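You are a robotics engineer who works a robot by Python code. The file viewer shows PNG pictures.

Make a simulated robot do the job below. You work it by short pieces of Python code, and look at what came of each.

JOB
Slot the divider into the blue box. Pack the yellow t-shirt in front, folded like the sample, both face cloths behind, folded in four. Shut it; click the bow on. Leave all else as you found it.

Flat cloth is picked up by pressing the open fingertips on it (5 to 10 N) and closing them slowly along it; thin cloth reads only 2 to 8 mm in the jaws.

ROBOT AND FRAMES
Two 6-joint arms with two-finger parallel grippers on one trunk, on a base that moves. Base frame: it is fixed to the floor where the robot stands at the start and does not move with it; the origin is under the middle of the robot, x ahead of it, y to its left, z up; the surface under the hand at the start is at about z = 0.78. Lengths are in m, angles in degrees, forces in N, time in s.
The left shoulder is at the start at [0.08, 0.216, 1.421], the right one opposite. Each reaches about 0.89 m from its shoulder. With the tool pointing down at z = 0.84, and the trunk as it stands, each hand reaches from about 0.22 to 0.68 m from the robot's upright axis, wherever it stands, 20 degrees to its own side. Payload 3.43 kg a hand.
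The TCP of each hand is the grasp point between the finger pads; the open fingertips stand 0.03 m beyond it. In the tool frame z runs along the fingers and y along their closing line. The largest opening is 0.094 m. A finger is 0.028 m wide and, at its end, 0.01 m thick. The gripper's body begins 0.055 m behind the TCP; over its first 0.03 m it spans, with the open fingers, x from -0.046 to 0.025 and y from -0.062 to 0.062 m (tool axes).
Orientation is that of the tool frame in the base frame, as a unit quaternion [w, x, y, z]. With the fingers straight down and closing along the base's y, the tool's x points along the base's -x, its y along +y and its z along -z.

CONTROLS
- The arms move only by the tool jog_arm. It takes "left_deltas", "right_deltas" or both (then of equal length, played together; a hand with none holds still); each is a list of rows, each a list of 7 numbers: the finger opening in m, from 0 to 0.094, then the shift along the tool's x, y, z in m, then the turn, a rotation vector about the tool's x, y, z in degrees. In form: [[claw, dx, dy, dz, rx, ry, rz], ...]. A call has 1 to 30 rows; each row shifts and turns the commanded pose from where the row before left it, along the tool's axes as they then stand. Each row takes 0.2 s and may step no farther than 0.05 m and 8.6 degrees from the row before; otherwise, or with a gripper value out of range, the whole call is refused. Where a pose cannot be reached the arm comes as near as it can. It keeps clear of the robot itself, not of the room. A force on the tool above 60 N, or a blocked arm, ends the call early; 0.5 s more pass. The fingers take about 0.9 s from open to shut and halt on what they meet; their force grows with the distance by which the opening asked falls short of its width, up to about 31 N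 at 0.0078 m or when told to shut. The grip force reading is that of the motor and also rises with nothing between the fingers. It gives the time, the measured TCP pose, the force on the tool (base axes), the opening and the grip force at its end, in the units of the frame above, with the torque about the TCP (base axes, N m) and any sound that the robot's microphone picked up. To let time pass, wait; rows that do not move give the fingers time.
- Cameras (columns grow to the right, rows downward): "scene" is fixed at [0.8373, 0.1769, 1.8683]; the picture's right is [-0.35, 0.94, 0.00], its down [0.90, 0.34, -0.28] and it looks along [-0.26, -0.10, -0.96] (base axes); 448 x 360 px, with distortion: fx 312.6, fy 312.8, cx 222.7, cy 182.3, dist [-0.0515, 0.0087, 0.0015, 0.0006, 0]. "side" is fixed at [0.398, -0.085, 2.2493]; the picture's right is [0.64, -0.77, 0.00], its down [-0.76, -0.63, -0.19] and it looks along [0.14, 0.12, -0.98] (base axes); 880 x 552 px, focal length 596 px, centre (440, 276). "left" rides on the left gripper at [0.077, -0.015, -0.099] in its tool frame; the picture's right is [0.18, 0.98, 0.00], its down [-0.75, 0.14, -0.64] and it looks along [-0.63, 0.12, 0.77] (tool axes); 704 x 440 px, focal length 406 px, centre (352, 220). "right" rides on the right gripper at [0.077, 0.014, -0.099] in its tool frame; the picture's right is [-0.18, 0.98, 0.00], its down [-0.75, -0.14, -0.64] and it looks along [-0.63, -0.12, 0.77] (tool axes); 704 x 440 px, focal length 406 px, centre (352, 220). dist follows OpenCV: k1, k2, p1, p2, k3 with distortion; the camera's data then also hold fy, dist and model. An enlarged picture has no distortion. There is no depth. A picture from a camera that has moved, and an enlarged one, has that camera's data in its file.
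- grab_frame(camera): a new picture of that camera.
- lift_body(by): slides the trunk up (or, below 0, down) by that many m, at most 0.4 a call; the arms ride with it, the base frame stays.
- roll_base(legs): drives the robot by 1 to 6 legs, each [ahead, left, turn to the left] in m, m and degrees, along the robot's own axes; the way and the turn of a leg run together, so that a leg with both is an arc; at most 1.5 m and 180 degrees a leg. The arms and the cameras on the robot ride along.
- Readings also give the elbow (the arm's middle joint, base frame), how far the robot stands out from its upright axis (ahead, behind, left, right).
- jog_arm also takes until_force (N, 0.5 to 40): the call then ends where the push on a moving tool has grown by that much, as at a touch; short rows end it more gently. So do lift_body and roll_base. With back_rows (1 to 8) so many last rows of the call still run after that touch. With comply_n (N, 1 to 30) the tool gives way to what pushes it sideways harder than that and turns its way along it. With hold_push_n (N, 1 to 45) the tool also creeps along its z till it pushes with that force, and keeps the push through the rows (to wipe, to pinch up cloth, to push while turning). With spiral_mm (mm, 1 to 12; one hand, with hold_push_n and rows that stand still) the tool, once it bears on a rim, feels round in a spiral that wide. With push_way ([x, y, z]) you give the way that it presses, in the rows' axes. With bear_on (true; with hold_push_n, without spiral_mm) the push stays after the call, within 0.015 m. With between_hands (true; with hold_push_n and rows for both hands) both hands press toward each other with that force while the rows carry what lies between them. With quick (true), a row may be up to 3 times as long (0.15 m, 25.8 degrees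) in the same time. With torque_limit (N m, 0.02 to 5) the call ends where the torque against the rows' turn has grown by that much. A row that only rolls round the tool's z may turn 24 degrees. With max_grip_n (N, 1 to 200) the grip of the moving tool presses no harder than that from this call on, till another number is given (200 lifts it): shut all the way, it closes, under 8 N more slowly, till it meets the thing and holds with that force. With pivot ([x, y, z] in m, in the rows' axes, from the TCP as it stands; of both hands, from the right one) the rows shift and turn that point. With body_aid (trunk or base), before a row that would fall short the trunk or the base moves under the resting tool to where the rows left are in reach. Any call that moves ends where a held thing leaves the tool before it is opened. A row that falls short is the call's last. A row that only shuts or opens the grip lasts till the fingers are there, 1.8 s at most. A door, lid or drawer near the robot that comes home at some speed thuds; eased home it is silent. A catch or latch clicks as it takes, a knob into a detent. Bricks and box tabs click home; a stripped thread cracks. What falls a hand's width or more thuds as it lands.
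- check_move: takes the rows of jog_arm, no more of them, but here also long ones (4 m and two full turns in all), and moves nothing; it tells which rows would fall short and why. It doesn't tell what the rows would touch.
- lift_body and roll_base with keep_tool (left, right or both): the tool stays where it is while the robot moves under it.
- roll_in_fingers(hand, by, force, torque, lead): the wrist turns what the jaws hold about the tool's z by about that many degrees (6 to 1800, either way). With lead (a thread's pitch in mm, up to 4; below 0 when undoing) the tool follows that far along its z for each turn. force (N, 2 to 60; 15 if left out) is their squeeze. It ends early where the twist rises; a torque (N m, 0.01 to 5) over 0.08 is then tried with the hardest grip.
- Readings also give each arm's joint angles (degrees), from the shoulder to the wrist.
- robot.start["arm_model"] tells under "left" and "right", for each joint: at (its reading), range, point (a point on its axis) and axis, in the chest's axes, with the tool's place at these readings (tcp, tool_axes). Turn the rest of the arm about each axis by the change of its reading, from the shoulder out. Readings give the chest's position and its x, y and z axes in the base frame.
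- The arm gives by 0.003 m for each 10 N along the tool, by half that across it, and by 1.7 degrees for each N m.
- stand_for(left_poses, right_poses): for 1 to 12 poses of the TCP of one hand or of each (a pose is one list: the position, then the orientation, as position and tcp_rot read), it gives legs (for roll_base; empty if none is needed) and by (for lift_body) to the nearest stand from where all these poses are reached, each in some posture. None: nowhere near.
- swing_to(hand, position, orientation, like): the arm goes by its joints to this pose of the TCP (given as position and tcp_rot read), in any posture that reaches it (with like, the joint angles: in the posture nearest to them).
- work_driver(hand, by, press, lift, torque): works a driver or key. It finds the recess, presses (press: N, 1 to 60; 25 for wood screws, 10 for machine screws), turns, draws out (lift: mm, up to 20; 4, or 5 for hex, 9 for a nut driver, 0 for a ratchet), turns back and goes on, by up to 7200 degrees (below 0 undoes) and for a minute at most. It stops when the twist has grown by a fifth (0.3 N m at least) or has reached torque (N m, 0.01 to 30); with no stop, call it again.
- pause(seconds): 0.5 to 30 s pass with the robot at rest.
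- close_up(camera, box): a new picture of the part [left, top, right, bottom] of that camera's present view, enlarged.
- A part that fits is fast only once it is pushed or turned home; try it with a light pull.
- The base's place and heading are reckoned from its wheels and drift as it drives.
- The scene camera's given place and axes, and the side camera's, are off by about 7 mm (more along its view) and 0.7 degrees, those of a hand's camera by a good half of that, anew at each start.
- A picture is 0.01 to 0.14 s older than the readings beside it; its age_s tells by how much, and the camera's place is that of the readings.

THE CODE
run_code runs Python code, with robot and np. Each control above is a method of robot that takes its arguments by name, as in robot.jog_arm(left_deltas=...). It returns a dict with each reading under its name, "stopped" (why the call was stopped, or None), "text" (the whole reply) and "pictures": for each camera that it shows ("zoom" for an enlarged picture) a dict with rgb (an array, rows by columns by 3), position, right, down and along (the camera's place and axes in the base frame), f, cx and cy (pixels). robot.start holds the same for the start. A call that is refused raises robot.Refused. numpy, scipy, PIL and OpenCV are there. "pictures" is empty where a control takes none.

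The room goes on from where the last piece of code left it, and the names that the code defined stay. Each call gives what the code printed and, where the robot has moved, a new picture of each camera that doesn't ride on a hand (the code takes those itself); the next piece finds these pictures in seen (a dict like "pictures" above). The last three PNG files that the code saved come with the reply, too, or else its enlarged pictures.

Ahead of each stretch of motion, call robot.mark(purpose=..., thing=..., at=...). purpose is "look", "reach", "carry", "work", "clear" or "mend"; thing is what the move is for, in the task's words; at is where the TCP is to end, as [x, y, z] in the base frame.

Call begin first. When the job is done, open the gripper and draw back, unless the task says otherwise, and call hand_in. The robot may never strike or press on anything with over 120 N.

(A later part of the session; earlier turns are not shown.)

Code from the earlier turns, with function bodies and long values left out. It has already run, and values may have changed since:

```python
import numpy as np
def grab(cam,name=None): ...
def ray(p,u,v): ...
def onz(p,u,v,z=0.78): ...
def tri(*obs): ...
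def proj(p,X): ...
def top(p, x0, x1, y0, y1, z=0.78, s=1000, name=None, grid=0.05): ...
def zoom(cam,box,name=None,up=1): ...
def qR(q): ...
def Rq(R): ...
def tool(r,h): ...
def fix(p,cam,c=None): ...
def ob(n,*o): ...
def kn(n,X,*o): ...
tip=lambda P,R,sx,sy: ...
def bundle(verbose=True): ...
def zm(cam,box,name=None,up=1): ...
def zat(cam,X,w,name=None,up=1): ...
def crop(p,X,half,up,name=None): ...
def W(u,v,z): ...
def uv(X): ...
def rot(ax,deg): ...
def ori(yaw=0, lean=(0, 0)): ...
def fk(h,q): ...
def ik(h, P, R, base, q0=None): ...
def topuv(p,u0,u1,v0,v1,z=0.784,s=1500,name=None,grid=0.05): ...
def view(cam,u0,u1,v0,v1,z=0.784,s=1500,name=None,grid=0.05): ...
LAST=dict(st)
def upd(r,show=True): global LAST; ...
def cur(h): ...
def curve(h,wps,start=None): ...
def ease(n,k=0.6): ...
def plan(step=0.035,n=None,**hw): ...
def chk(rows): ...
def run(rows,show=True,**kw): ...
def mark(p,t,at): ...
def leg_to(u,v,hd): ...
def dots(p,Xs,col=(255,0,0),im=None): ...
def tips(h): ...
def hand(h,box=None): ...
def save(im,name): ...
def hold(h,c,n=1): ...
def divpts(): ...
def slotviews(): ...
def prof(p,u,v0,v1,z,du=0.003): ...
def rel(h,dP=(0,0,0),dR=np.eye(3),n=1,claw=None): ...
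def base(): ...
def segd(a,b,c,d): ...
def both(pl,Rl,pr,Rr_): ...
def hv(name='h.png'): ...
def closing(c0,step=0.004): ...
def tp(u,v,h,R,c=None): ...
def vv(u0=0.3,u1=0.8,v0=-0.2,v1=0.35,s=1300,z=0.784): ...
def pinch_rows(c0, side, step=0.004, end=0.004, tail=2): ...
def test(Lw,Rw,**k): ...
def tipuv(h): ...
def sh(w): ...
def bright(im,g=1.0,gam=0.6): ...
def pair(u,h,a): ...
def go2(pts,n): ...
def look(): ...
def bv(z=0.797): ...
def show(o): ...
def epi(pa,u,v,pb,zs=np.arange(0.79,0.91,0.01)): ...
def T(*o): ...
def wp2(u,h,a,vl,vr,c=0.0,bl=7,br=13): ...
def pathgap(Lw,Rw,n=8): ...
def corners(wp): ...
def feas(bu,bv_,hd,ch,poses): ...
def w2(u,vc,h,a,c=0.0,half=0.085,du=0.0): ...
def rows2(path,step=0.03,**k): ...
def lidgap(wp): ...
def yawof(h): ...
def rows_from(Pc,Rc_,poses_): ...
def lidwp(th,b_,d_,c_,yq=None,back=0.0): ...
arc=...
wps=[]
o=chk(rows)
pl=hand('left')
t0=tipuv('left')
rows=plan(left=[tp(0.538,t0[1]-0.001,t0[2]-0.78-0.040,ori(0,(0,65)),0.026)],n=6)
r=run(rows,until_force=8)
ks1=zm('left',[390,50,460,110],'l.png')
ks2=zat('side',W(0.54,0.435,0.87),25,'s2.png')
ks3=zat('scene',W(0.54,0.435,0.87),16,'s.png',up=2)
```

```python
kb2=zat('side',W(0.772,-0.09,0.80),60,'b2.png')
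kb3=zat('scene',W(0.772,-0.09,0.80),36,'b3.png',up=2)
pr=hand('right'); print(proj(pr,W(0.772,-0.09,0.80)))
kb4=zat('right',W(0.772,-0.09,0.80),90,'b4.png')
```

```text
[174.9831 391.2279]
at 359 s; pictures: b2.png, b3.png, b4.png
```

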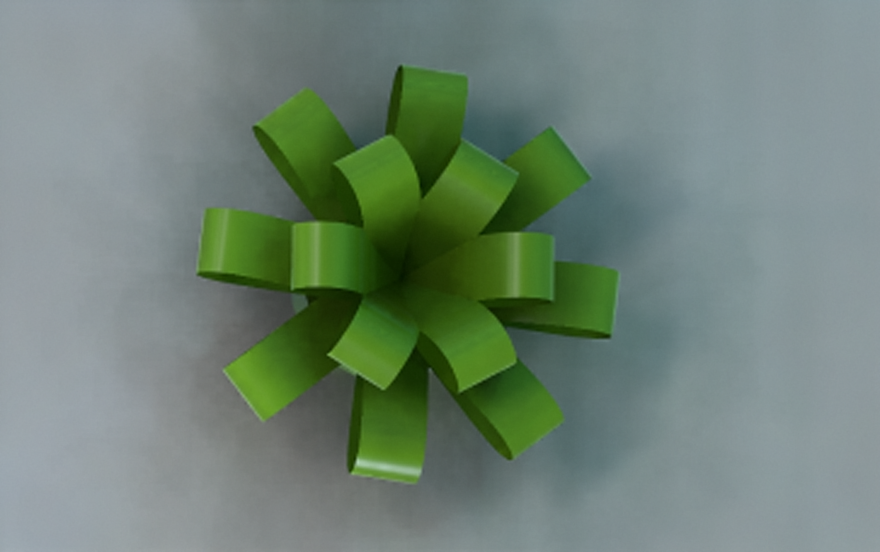

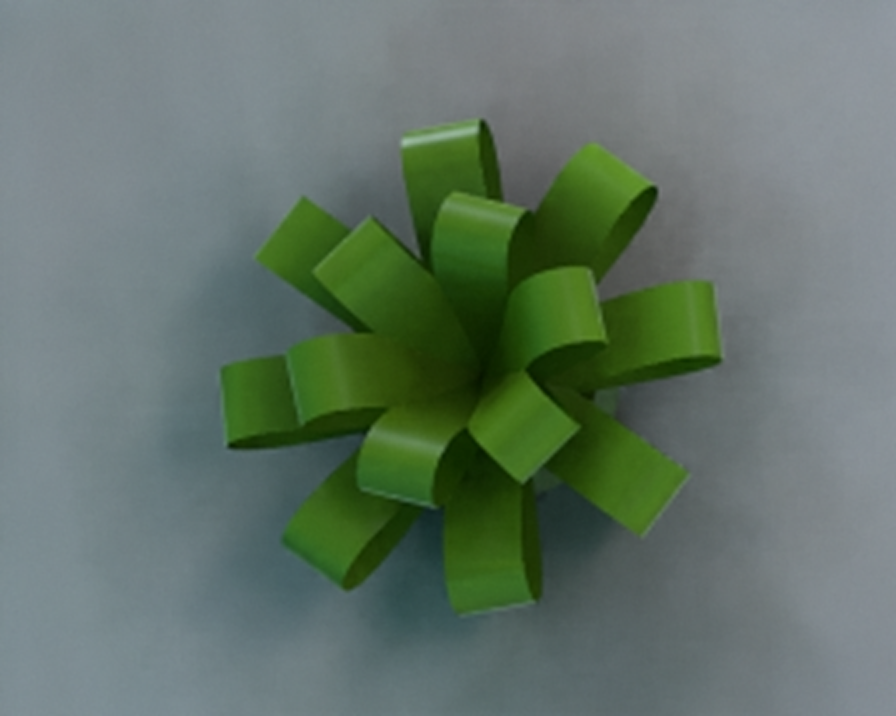

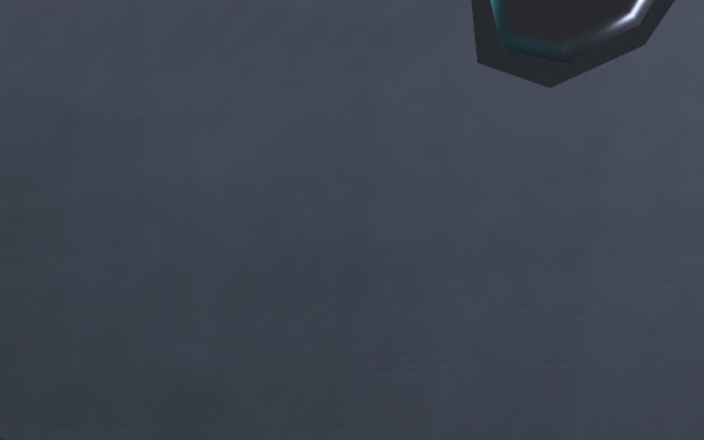

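```python
print('stud top (fixed)',T((ks2,432,273),(ks3,463,344)),' all',T((ks2,432,273),(ks3,463,344),(ks1,621,240)))
print('stud base',uv(onz(ks2,441,291,0.866)).round(4),uv(onz(ks3,447,356,0.866)).round(4), T((ks2,441,291),(ks3,447,356),(ks1,508,211)))
print('bow centre',T((kb2,403,278),(kb3,485,378)))
so=[(206,209),(199,273),(223,371),(265,421),(351,475),(418,483),(512,460),(564,418),(612,338),(619,270),(591,177),(551,126),(467,76),(401,66),(309,89),(253,127)]
sc=[(721,358),(713,281),(657,189),(597,143),(484,120),(402,138),(305,196),(255,259),(220,369),(228,446),(283,543),(345,590),(460,613),(540,599),(644,536),(690,475)]
# find the matching shift
best=[]
for rev in (1,-1):
    for sh in range(16):
        e_=[tri((kb2,*so[i]),(kb3,*sc[(rev*i+sh)%16]))[1][0] for i in range(16)]
        best.append((np.mean(e_),rev,sh))
best.sort(); print(best[:3])
_,rev,sh=best[0]
Pt=np.array([uv(tri((kb2,*so[i]),(kb3,*sc[(rev*i+sh)%16]))[0]) for i in range(16)])
cb=Pt.mean(0); print('mean',cb.round(4))
mid=(Pt[0::2]+Pt[1::2])/2
print([(round(np.degrees(np.arctan2(m_[1]-cb[1],m_[0]-cb[0])),1),round(np.hypot(*(m_-cb)[:2]),4),round(m_[2],4)) for m_ in mid])
print('inner',T((kb2,329,354),(kb3,531,211)),T((kb2,385,389),(kb3,455,192)), T((kb2,291,288),(kb3,590,268)),T((kb2,458,392),(kb3,372,216)))
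```

```text
stud top (fixed) (array([0.5383, 0.4361, 0.8725]), array([0.0003, 0.0003]))  all (array([0.5383, 0.4352, 0.8768]), array([0.0009, 0.0011, 0.0008]))
stud base [0.5382 0.4349 0.866 ] [0.5384 0.4363 0.866 ] (array([0.5384, 0.4352, 0.868 ]), array([0.001 , 0.0009, 0.0004]))
bow centre (array([ 0.7711, -0.0868,  0.7891]), array([0., 0.]))
[(np.float64(0.000209548785901645), 1, 0), (np.float64(0.0009653850831610796), -1, 2), (np.float64(0.003577186999217776), -1, 1)]
mean [ 0.7705 -0.0866  0.7969]
[(np.float64(129.5), np.float64(0.0352), np.float64(0.7972)), (np.float64(174.6), np.float64(0.0352), np.float64(0.7962)), (np.float64(-140.0), np.float64(0.0352), np.float64(0.7963)), (np.float64(-95.7), np.float64(0.0349), np.float64(0.7978)), (np.float64(-50.6), np.float64(0.0348), np.float64(0.7984)), (np.float64(-5.4), np.float64(0.035), np.float64(0.7975)), (np.float64(39.4), np.float64(0.0351), np.float64(0.7965)), (np.float64(84.0), np.float64(0.035), np.float64(0.7954))]
inner (array([ 0.7482, -0.0872,  0.8086]), array([0.0003, 0.0003])) (array([ 0.751 , -0.0977,  0.8095]), array([0.0004, 0.0004])) (array([ 0.751 , -0.075 ,  0.8095]), array([0.0004, 0.0004])) (array([ 0.7597, -0.1061,  0.8097]), array([0.0003, 0.0003]))
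at 359 s; pictures: none, as the robot has not moved
```

```python
t0=tipuv('left')
RB=ori(-5.6,(0,0))
Lw=[tp(0.538,t0[1]-0.028,t0[2]-0.78+0.012,ori(0,(0,63)),0.03),tp(0.60,0.19,0.11,ori(-2,(3,38)),0.055),tp(0.71,0.0,0.105,ori(-5,(3,8)),0.085),tp(0.765,-0.083,0.07,RB,0.092)]
rows=plan(left=Lw,step=0.042)
mark('reach','bow',W(0.7705,-0.0866,0.816))
o=chk(rows)
if 'every row' in o['text']: r=run(rows)
pl=hand('left'); save(pl['rgb'],'l0.png')
k2=zat('left',W(0.7705,-0.0866,0.795),200,'l.png')
print(proj(k2,W(0.7705,-0.0866,0.792)))
k4=zat('side',W(0.54,0.435,0.865),280,'s2.png')
```

```text
every row is in reach
t 361.8 stopped None chest [0.1244, -0.133, 1.3901]
  left [ 0.7642 -0.0841  0.8821] F [2.2, -0.2, 0.7] T [0.02, 0.42, 0.1] gap 0.0904 g 0.1 q [-7.0, 29.0, 0.0, 67.0, 0.4, -95.7, 12.8]
  right [ 0.4965 -0.4003  0.895 ] F [-1.0, -1.1, 0.0] T [0.14, 0.03, 0.13] gap 0.0338 g 0.1 q [0.3, -7.5, 0.0, 117.3, 1.3, -103.7, -100.7]
[352.0891 211.8697]
at 362 s; pictures: scene, side, l0.png, l.png, s2.png
```

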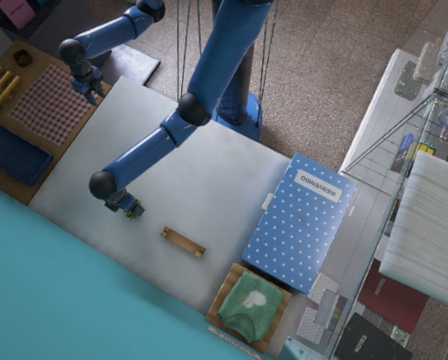

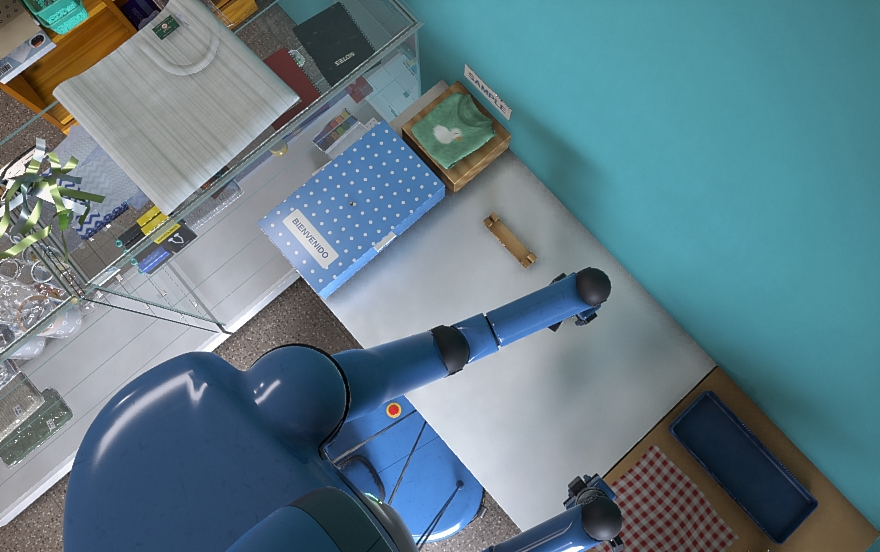

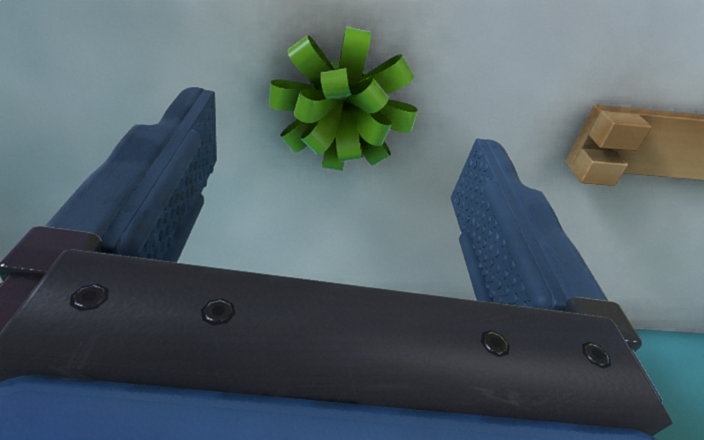

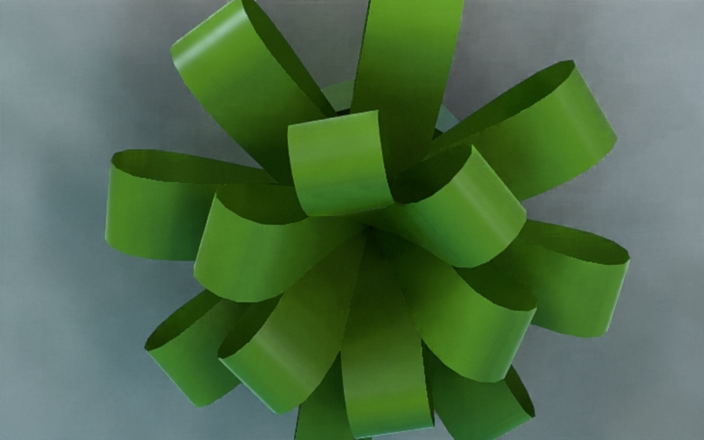

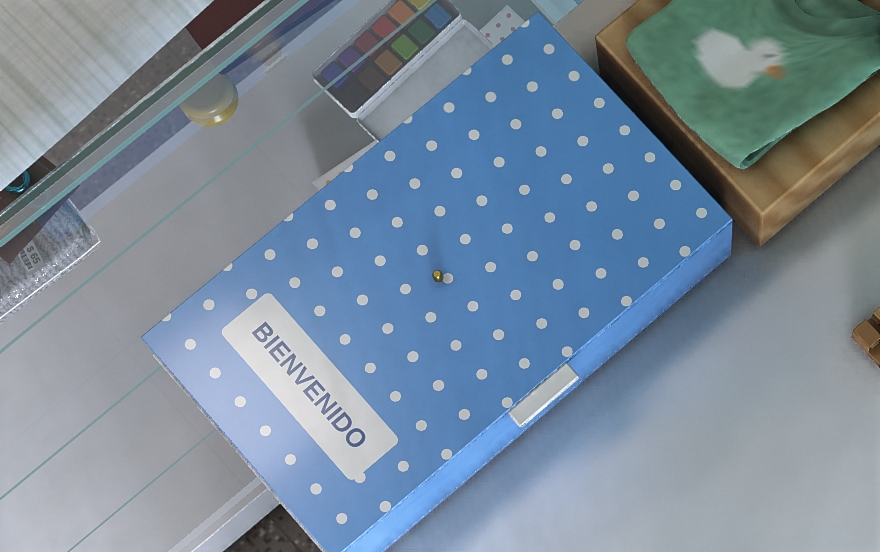

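```python
for z in (0.796,0.799,0.802):
    q_=np.array([uv(onz(k2,*p,z)) for p in [(112,153),(106,236),(629,259),(607,331)]])
    print(z,q_.mean(0).round(4),np.linalg.norm(q_[:2].mean(0)-q_[2:].mean(0)).round(4))
print(T((k2,368,228),(kb2,403,278),(kb3,485,378)))
q_=np.array([uv(onz(k2,*p,0.799)) for p in [(112,153),(106,236),(629,259),(607,331)]]).mean(0)
BU,BV=q_[0],q_[1]
rows=plan(left=[tp(BU,BV,0.04,RB,0.092),tp(BU,BV,0.0055,RB,0.092)],step=0.018)
o=chk(rows)
if 'every row' in o['text']:
    r=run(rows,show=False)
    kbefore=zm('left',[200,20,500,220],'l0.png')
    r=run({'left':[[0.0,0,0,0,0,0,0]]*2},max_grip_n=7)
kafter=zm('left',[200,20,500,220],'l.png')
print(tipuv('left'))
```

```text
0.796 [ 0.7735 -0.0839  0.796 ] 0.0712
0.799 [ 0.7721 -0.084   0.799 ] 0.0701
0.802 [ 0.7708 -0.084   0.802 ] 0.0689
(array([ 0.7708, -0.0853,  0.7942]), array([0.0013, 0.0017, 0.0005]))
every row is in reach
t 365.4 stopped None chest [0.1241, -0.1327, 1.3901]
  left [ 0.772  -0.083   0.8163] F [2.7, -2.5, 0.7] T [0.39, 0.31, -0.04] gap 0.0684 g 6.0 q [-6.8, 33.0, 0.0, 48.3, 0.1, -81.5, 12.1]
  right [ 0.4963 -0.4002  0.8951] F [-0.9, -1.0, 0.1] T [0.13, 0.04, 0.13] gap 0.0338 g 0.0 q [0.3, -7.5, 0.0, 117.3, 1.3, -103.7, -100.7]
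[ 0.7718 -0.0831  0.7863]
at 365 s; pictures: scene, side, l0.png, l.png
```

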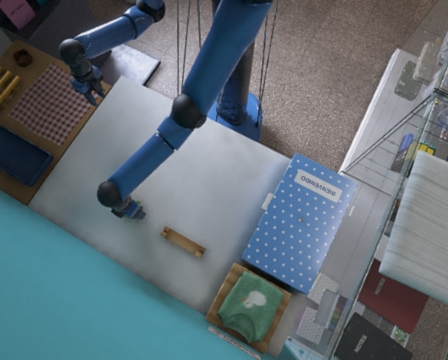

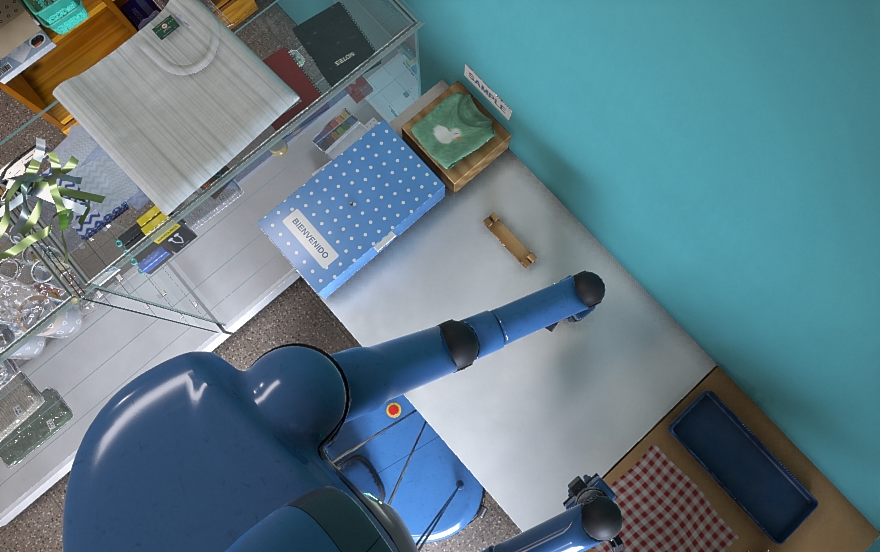

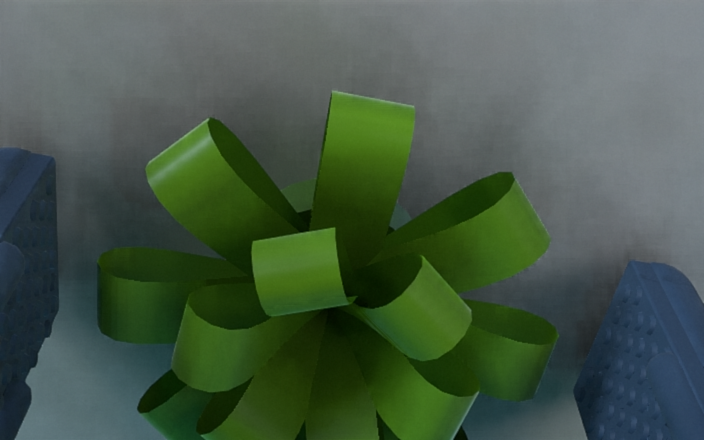

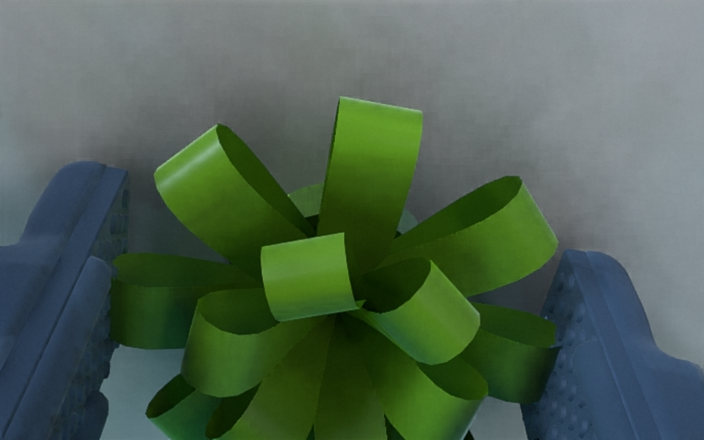

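```python
Xc,e_=tri((k2,368,228),(kbefore,327,310)); print('centre two hand views',uv(Xc).round(4),e_)
Pg,Rg_=cur('left')
for z in (0.792,0.794,0.796):
    print(z,(Rg_.T@(onz(kafter,335,315,z)-Pg)).round(4))
mark('carry','bow',W(0.5383,0.4355,0.93))
RS=ori(0,(0,0))
Lw=[tp(BU,BV,0.05,RB,0.0),tp(0.72,0.03,0.118,ori(-4,(3,0)),0.0),tp(0.61,0.27,0.128,ori(-1,(5,4)),0.0),tp(0.545,0.42,0.128,ori(0,(2,3)),0.0),tp(0.5383,0.4355,0.122,RS,0.0)]
rows=plan(left=Lw,step=0.042)
rows['left']=[[0.0,0,0,0,0,0,0]]+rows['left']
o=chk(rows)
if 'every row' in o['text']: r=run(rows,max_grip_n=18)
pl=hand('left'); save(pl['rgb'],'l0.png')
kc=zm('left',[200,0,500,200],'l.png')
print(proj(pl,W(0.5383,0.4355,0.876)),tipuv('left'))
```

```text
centre two hand views [ 0.7714 -0.0844  0.7948] [np.float64(0.00012179782323826083), np.float64(0.00012179782323828397)]
0.792 [-0.0022  0.0009  0.0243]
0.794 [-0.001   0.0007  0.0223]
0.796 [0.0003 0.0005 0.0203]
every row is in reach
t 369.7 stopped None chest [0.1244, -0.132, 1.3901]
  left [0.5381 0.4361 0.931 ] F [3.0, -0.2, 1.3] T [0.1, 0.34, 0.15] gap 0.0677 g 17.3 q [63.2, 16.5, 0.0, 95.3, 0.2, -111.4, -52.1]
  right [ 0.4964 -0.3998  0.8952] F [-0.6, -1.1, 0.1] T [0.16, 0.09, 0.1] gap 0.0338 g 0.0 q [0.3, -7.5, 0.0, 117.3, 1.3, -103.7, -100.7]
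[342.3635 118.3193] [0.5384 0.4362 0.901 ]
at 370 s; pictures: scene, side, l0.png, l.png
```

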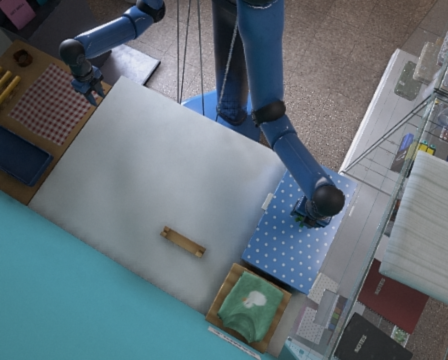

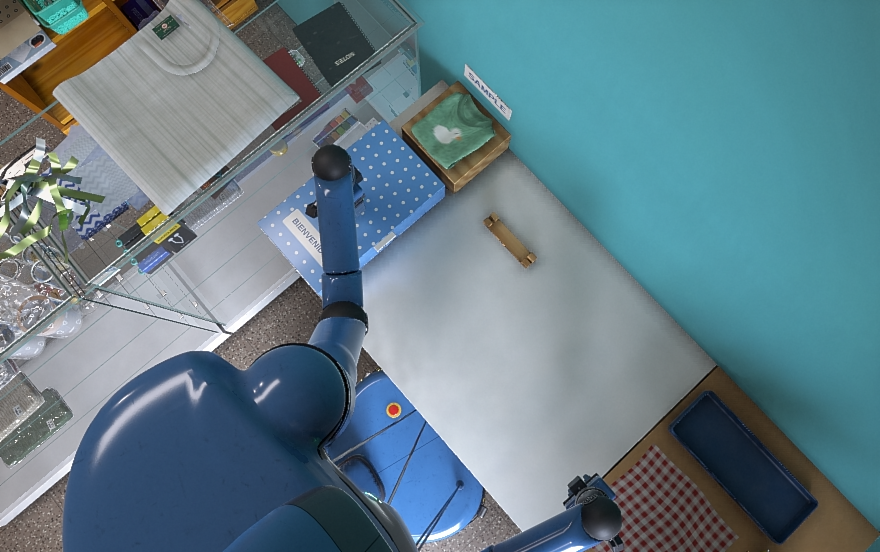

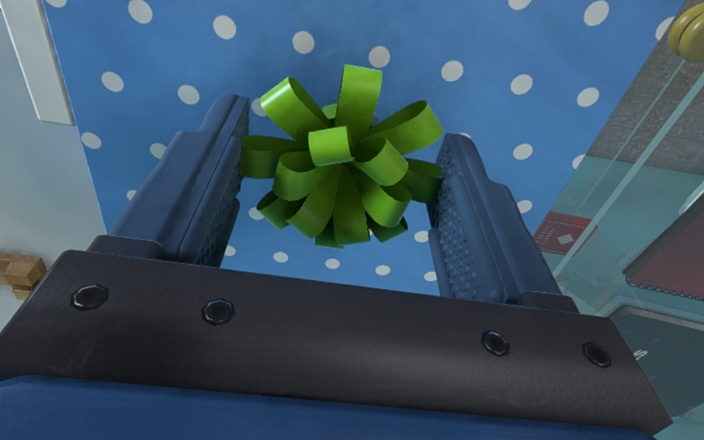

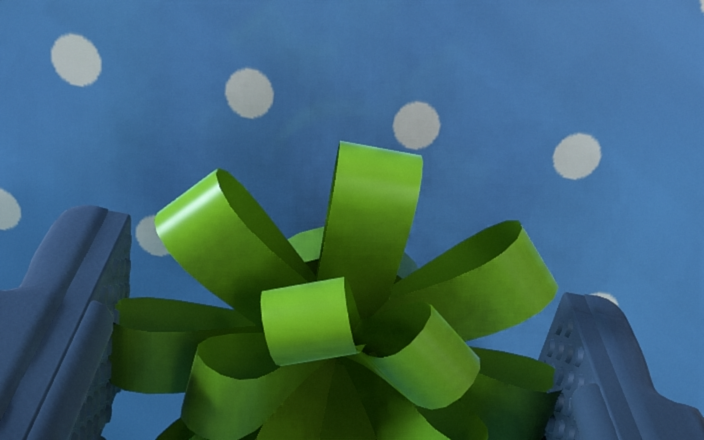

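```python
import cv2
def blobs(p,amin,amax):
    im=p['rgb'].astype(np.float32); m_=((im[...,0]>0.75*im[...,2])&(im[...,0]>105)&(np.abs(im[...,0]-im[...,1])<25)).astype(np.uint8)
    nlab,lab,st,cen=cv2.connectedComponentsWithStats(m_)
    out=[]
    for i in range(1,nlab):
        w_,h_,ar=st[i,2],st[i,3],st[i,4]
        if amin<ar<amax and 0.6<w_/h_<1.7 and ar/(w_*h_)>0.68 and st[i,0]>1 and st[i,1]>1: out.append(cen[i])
    return np.array(out)
bs=blobs(k4,50,160); Ds=np.array([uv(onz(k4,*b_,0.867)) for b_ in bs]); Ds=Ds[(Ds[:,0]>0.42)&(Ds[:,0]<0.73)&(Ds[:,1]>0.33)&(Ds[:,1]<0.54)]
bh=blobs(pl,80,700); print(len(Ds),len(bh))
stud_s=uv(onz(ks2,432,273,0.877)); print('stud by side',stud_s.round(4))
# check side zoom consistency
print(uv(onz(ks2,488,295,0.867)).round(4),Ds[np.argmin(np.linalg.norm(Ds[:,:2]-uv(onz(ks2,488,295,0.867))[:2],axis=1))].round(4))
for z in (0.864,0.866,0.867,0.868,0.870):
    Dh=np.array([uv(onz(pl,*b_,z)) for b_ in bh]); dd=np.linalg.norm(Dh[:,None,:2]-Ds[None,:,:2],axis=2); j=dd.argmin(1); ok=dd.min(1)<0.006
    df=(Dh[ok]-Ds[j[ok]])[:,:2]
    print(z,ok.sum(),df.mean(0).round(4),df.std(0).round(5))
Pn,Rn=cur('left')
print('bow centre tool',(Rn.T@(onz(kc,335,359,Pn[2]-0.0215)-Pn)).round(4))
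```

```text
72 14
stud by side [0.538  0.4343 0.877 ]
[0.543  0.4294 0.867 ] [0.5429 0.4299 0.867 ]
0.864 13 [0.0025 0.0013] [0.0006 0.001 ]
0.866 13 [0.0014 0.0009] [0.0001 0.0003]
0.867 13 [0.0008 0.0008] [0.0003 0.0003]
0.868 13 [0.0003 0.0006] [0.0005 0.0006]
0.87 13 [-0.0008  0.0002] [0.0011 0.0013]
bow centre tool [-0.0003  0.0006  0.0215]
at 370 s; pictures: none, as the robot has not moved
```

```python
SU,SV=0.5390,0.4351
mark('work','bow',W(SU,SV,0.902))
r=run(plan(left=[tp(SU,SV,0.106,RS,0.0)],n=2),show=False); print(tipuv('left'))
rows={'left':[[0.0,0,0,0.003,0,0,0]]*6}
r=run(rows,until_force=10)
print(tipuv('left'))
kd=zm('left',[200,0,500,200],'l.png')
```

```text
[0.5394 0.4341 0.886 ]
t 372.4 stopped stopped in row 6 (left hand): the force on the tool changed by as much as was asked; the commanded pose now lies on the row's line, as far along as the tool got chest [0.1238, -0.1327, 1.39]
  left [0.5389 0.4353 0.9048] F [1.8, 2.7, 3.0] T [-0.11, 0.15, 0.11] gap 0.0677 g 16.9 q [62.9, 15.7, 0.0, 91.5, -0.2, -107.0, -51.9]
  right [ 0.4961 -0.4002  0.8952] F [-0.3, -0.7, 0.1] T [0.12, 0.08, 0.13] gap 0.0338 g 0.0 q [0.3, -7.5, 0.0, 117.3, 1.3, -103.7, -100.7]
[0.5388 0.4355 0.8748]
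at 372 s; pictures: scene, side, l.png
```

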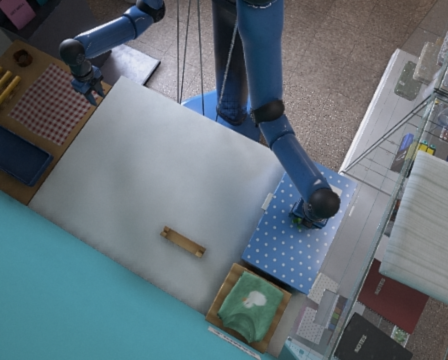

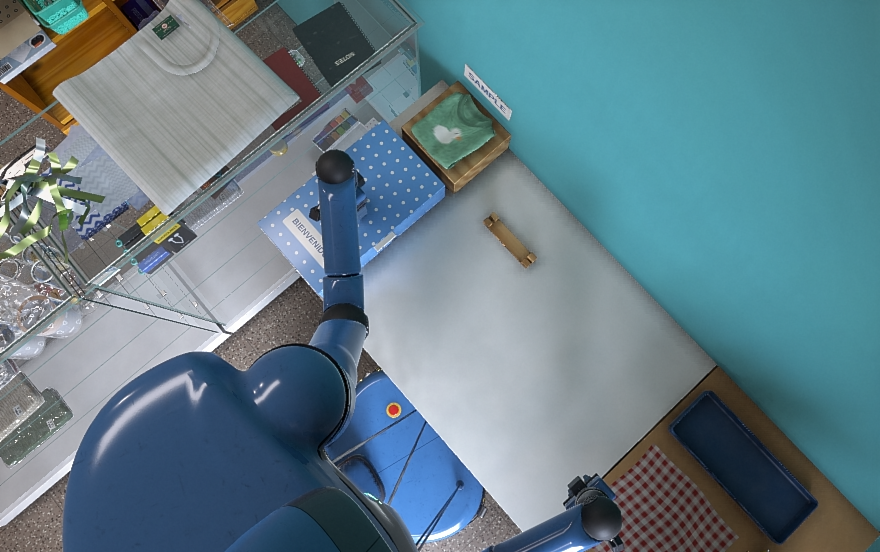

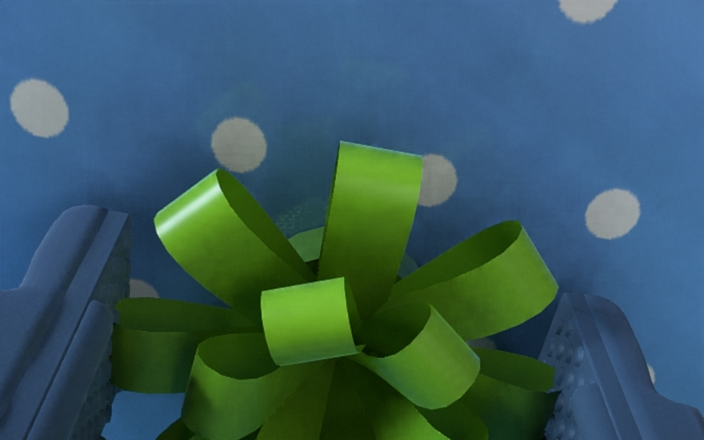

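```python
r=run({'left':[[0.0,0,0,0,0,0,0]]*6},hold_push_n=20,max_grip_n=25)
print(tipuv('left'))
kd=zm('left',[200,0,500,200],'l.png')
```

```text
t 373.7 stopped None chest [0.1222, -0.1335, 1.3902]
  left [0.5387 0.4355 0.9035] F [1.0, 5.1, 19.0] T [-0.27, 0.31, 0.06] gap 0.0677 g 24.5 q [62.9, 15.9, 0.0, 90.8, -0.3, -106.6, -51.9]
  right [ 0.4952 -0.4008  0.8951] F [0.0, -0.2, 0.2] T [0.03, 0.15, 0.11] gap 0.0338 g 0.0 q [0.3, -7.5, 0.0, 117.3, 1.3, -103.7, -100.7]
  !! heard: snap
[0.5387 0.4357 0.8735]
at 374 s; pictures: scene, side, l.png
```

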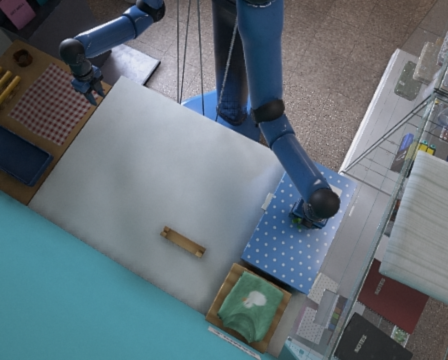

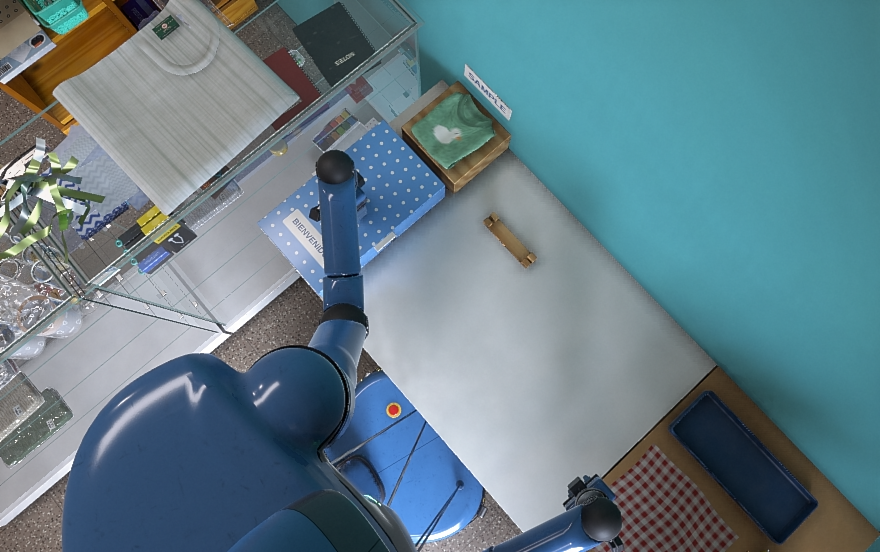

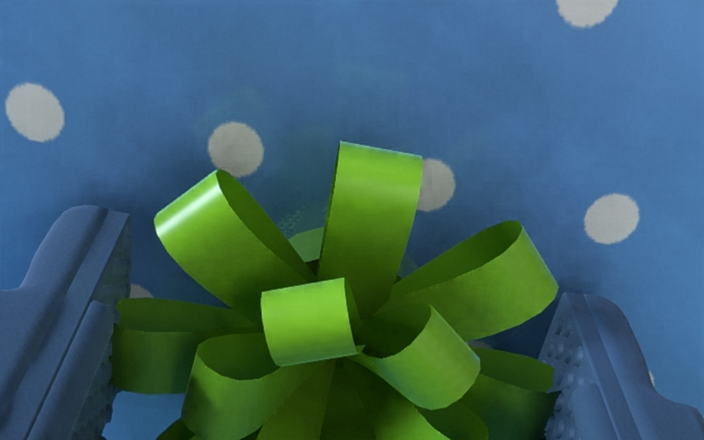

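```python
mark('work','bow',W(SU,SV,0.906))
r=run({'left':[[0.0,0,0,-0.003,0,0,0]]*3+[[0.0,0,0,0,0,0,0]]*2})
print(tipuv('left'))
ke=zm('left',[200,0,500,200],'l.png')
print(blobs(kd,800,4000).round(1)); print(blobs(ke,800,4000).round(1))
```

```text
t 374.8 stopped None chest [0.1239, -0.1322, 1.39]
  left [0.5388 0.4354 0.9035] F [0.4, 4.1, 0.1] T [-0.14, 0.1, 0.11] gap 0.0677 g 23.9 q [62.9, 15.7, 0.0, 91.3, -0.3, -107.0, -51.9]
  right [ 0.4962 -0.3999  0.8956] F [-0.3, -0.6, 0.2] T [0.05, 0.11, 0.09] gap 0.0338 g 0.0 q [0.3, -7.4, 0.0, 117.4, 1.3, -103.8, -100.7]
[0.5387 0.4355 0.8735]
[[ 34.5 111.9]
 [235.5 148. ]
 [435.2 184.4]
 [611.1 218.4]]
[[ 34.8 111.7]
 [235.5 147.9]
 [435.  184.6]
 [611.2 218.5]]
at 375 s; pictures: scene, side, l.png
```

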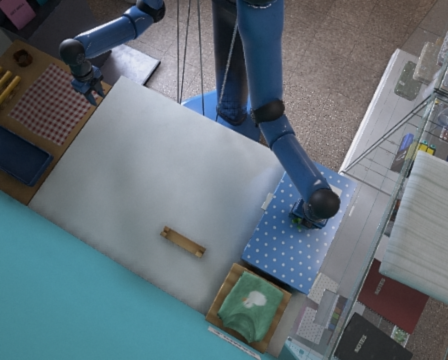

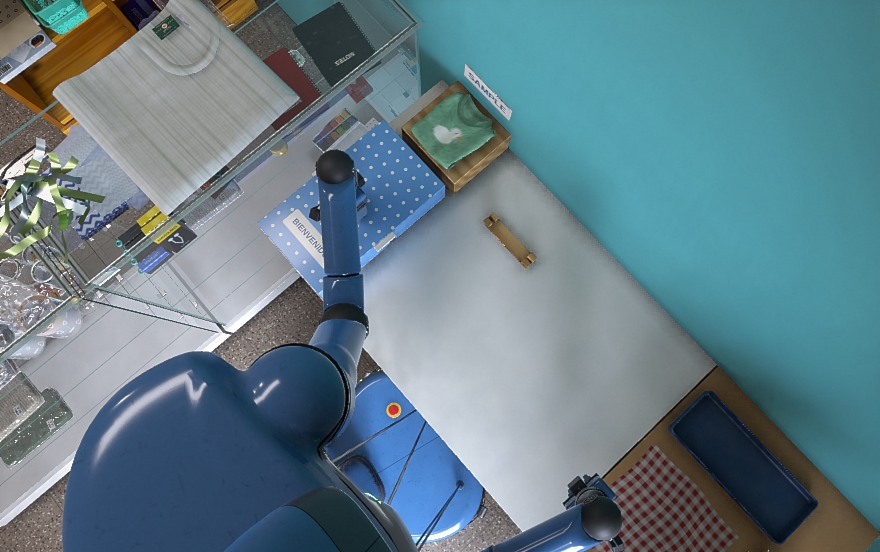

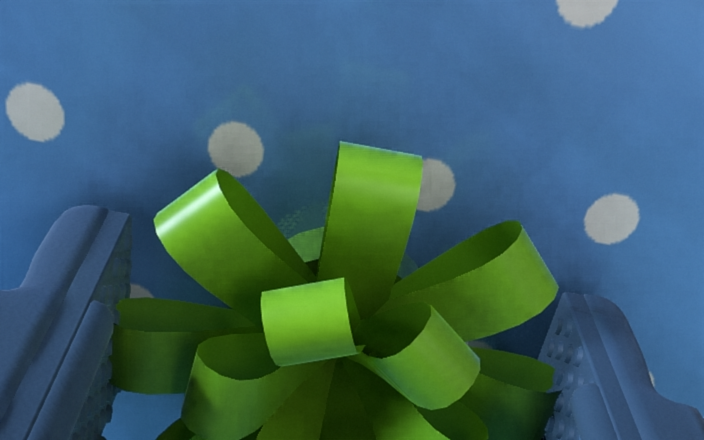

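```python
r=run({'left':[[0.0,0,0,-0.002,0,0,0]]+[[0.0,0,0,0,0,0,0]]*2})
print(tipuv('left'))
kf=zm('left',[200,0,500,200],'l.png')
print(blobs(kf,800,4000).round(1))
```

```text
t 375.5 stopped None chest [0.1243, -0.1321, 1.3901]
  left [0.5393 0.4348 0.9049] F [-0.2, 2.5, -1.8] T [-0.45, 0.09, 0.02] gap 0.0677 g 24.6 q [63.0, 16.0, 0.0, 91.2, 0.1, -107.6, -51.8]
  right [ 0.4963 -0.3998  0.8954] F [-0.3, -0.6, 0.3] T [0.04, 0.12, 0.09] gap 0.0338 g 0.1 q [0.3, -7.5, 0.0, 117.4, 1.3, -103.7, -100.7]
[0.5392 0.4346 0.8749]
[[ 34.5 111.8]
 [235.7 147.1]
 [435.  184.4]
 [611.1 218.4]]
at 376 s; pictures: scene, side, l.png
```

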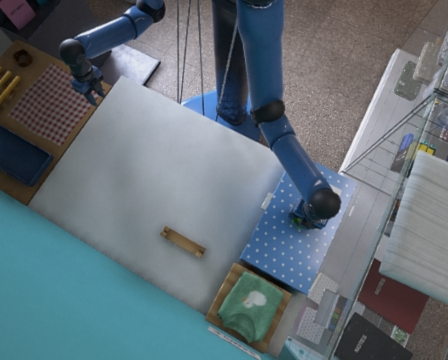

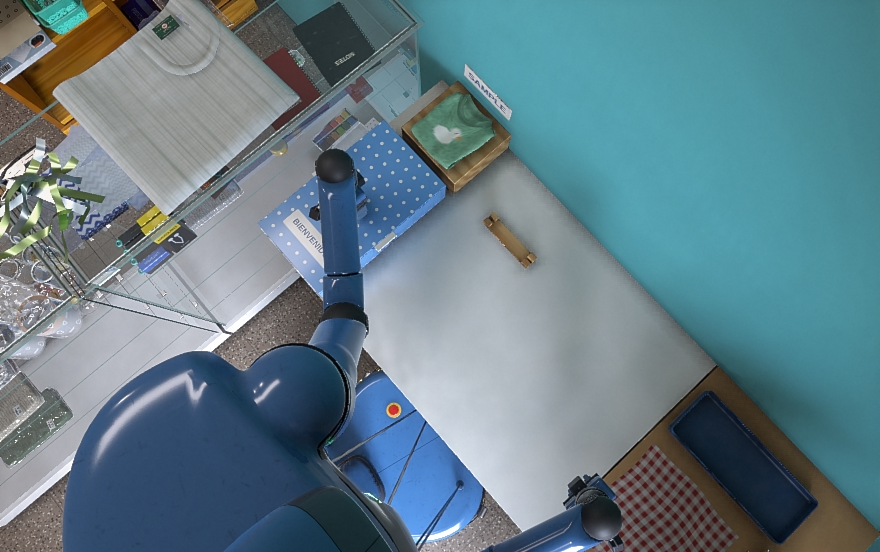

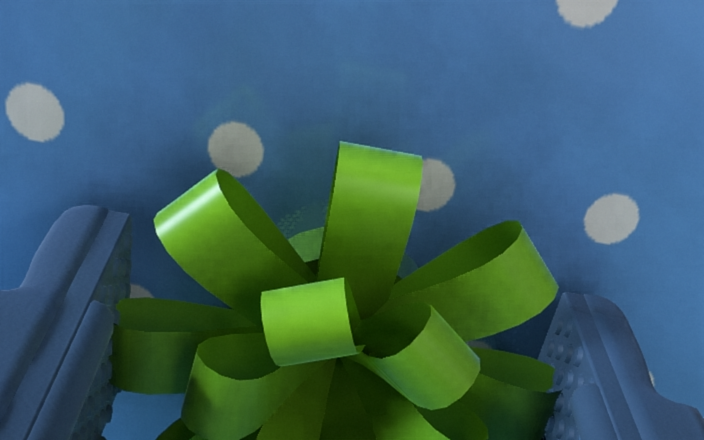

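```python
mark('clear','bow',W(0.47,0.16,0.96))
r=run({'left':[[0.0,0,0,0.004,0,0,0],[0.0,0,0,0,0,0,0],[0.092,0,0,0,0,0,0]]},show=True,max_grip_n=200)
rows=plan(left=[tp(0.538,0.433,0.135,ori(0,(2,4)),0.092),tp(0.525,0.39,0.152,ori(0,(6,12)),0.092),tp(0.49,0.19,0.15,ori(0,(14,8)),0.092)],step=0.035)
o=chk(rows)
if 'every row' in o['text']: r=run(rows)
k4=zat('side',W(0.54,0.435,0.865),280,'s2.png')
k5=zat('scene',W(0.54,0.435,0.865),170,'s.png',up=2)
pl=hand('left'); save(pl['rgb'],'l.png')
```

```text
t 376.6 stopped None chest [0.1239, -0.1326, 1.3901]
  left [0.5392 0.4344 0.9026] F [1.8, 2.2, 1.6] T [-0.3, 0.2, 0.05] gap 0.0914 g 0.0 q [62.8, 15.7, 0.0, 91.2, -0.2, -106.9, -51.8]
  right [ 0.4962 -0.4001  0.8952] F [-0.1, -0.3, 0.2] T [0.0, 0.13, 0.11] gap 0.0338 g 0.0 q [0.3, -7.5, 0.0, 117.3, 1.3, -103.7, -100.7]
left hand would fall short: row 7, 8, 9 (row 7: the arm would meet the robot's body; short by 0.031 m and 1.0 degrees; no clear posture reaches the last pose from here; it does with the base 0.0 m ahead and 0.1 to the left; it does with the tool turned by [12.0, 9.0, 4.0] degrees about the base axes; with body_aid the robot looks for a place from which the rows are in reach)
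at 377 s; pictures: scene, side, s2.png, s.png, l.png
```

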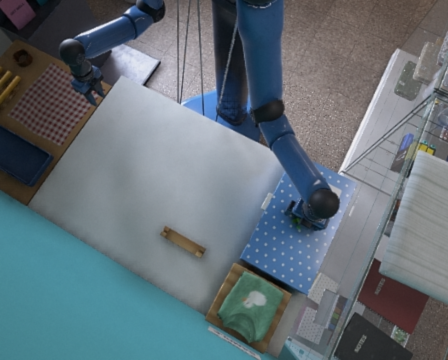

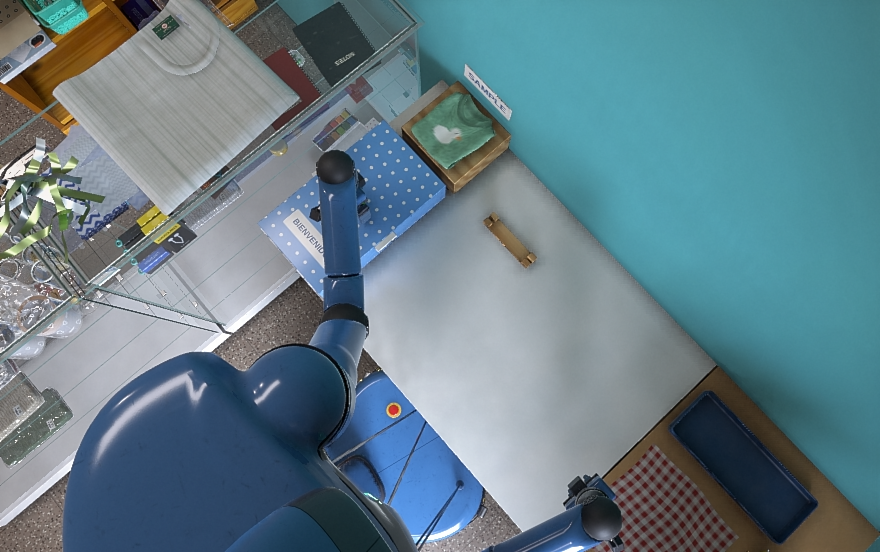

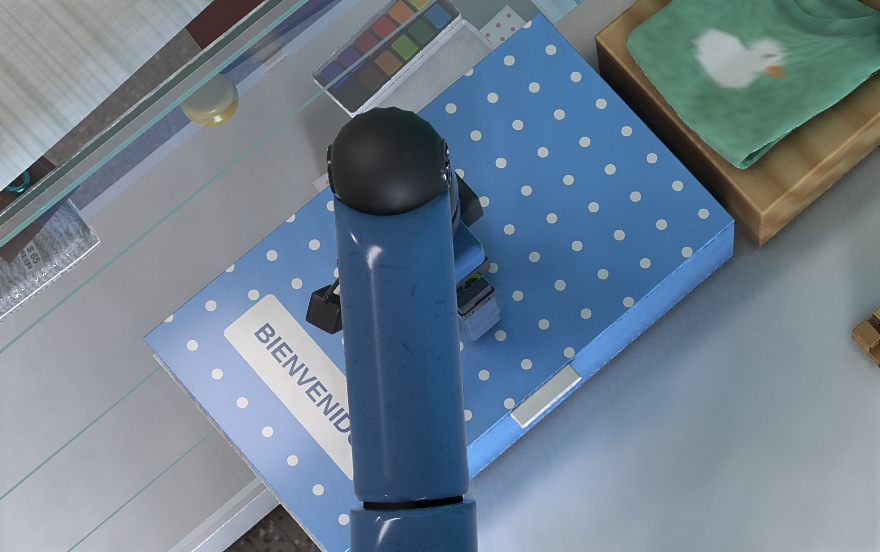

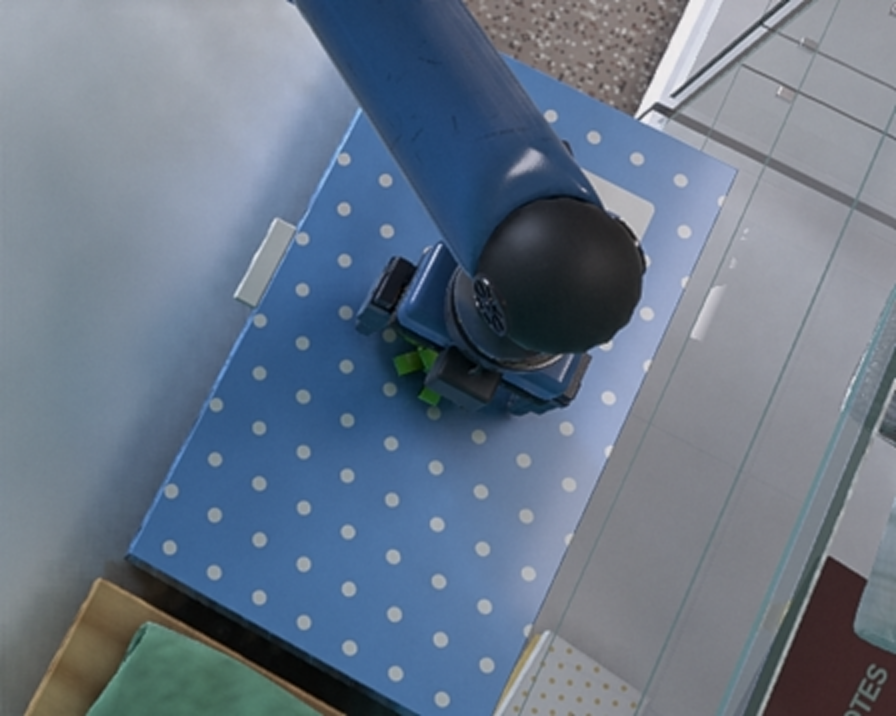

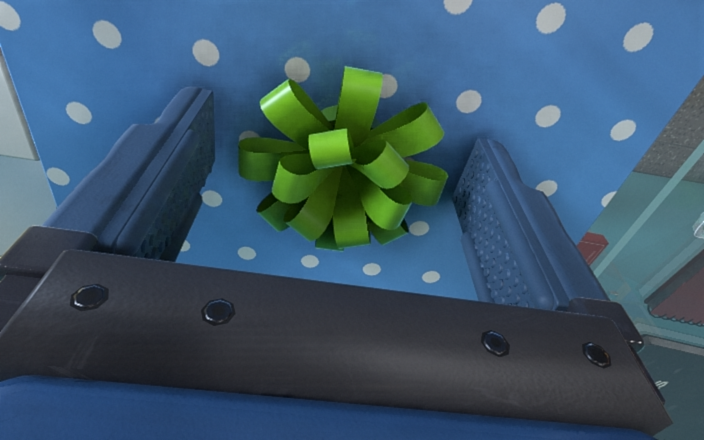

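```python
rows=plan(left=[tp(0.539,0.433,0.135,ori(0,(2,4)),0.092),tp(0.55,0.39,0.152,ori(0,(6,11)),0.092),tp(0.60,0.17,0.15,ori(0,(14,6)),0.092)],step=0.035)
o=chk(rows)
if 'every row' in o['text']: r=run(rows)
k4=zat('side',W(0.54,0.435,0.865),280,'s2.png')
k5=zat('scene',W(0.54,0.435,0.865),170,'s.png',up=2)
pl=hand('left'); save(pl['rgb'],'l.png')
```

```text
every row is in reach
t 378.8 stopped None chest [0.124, -0.133, 1.3901]
  left [0.5927 0.166  0.9604] F [3.1, 1.7, 1.5] T [-0.17, 0.58, -0.05] gap 0.0914 g 0.1 q [23.6, -6.4, 0.0, 127.5, -3.1, -105.9, -13.7]
  right [ 0.4963 -0.4004  0.8951] F [0.5, -0.1, 0.2] T [-0.04, 0.21, 0.11] gap 0.0338 g 0.2 q [0.3, -7.5, 0.0, 117.3, 1.3, -103.7, -100.7]
at 379 s; pictures: scene, side, s2.png, s.png, l.png
```

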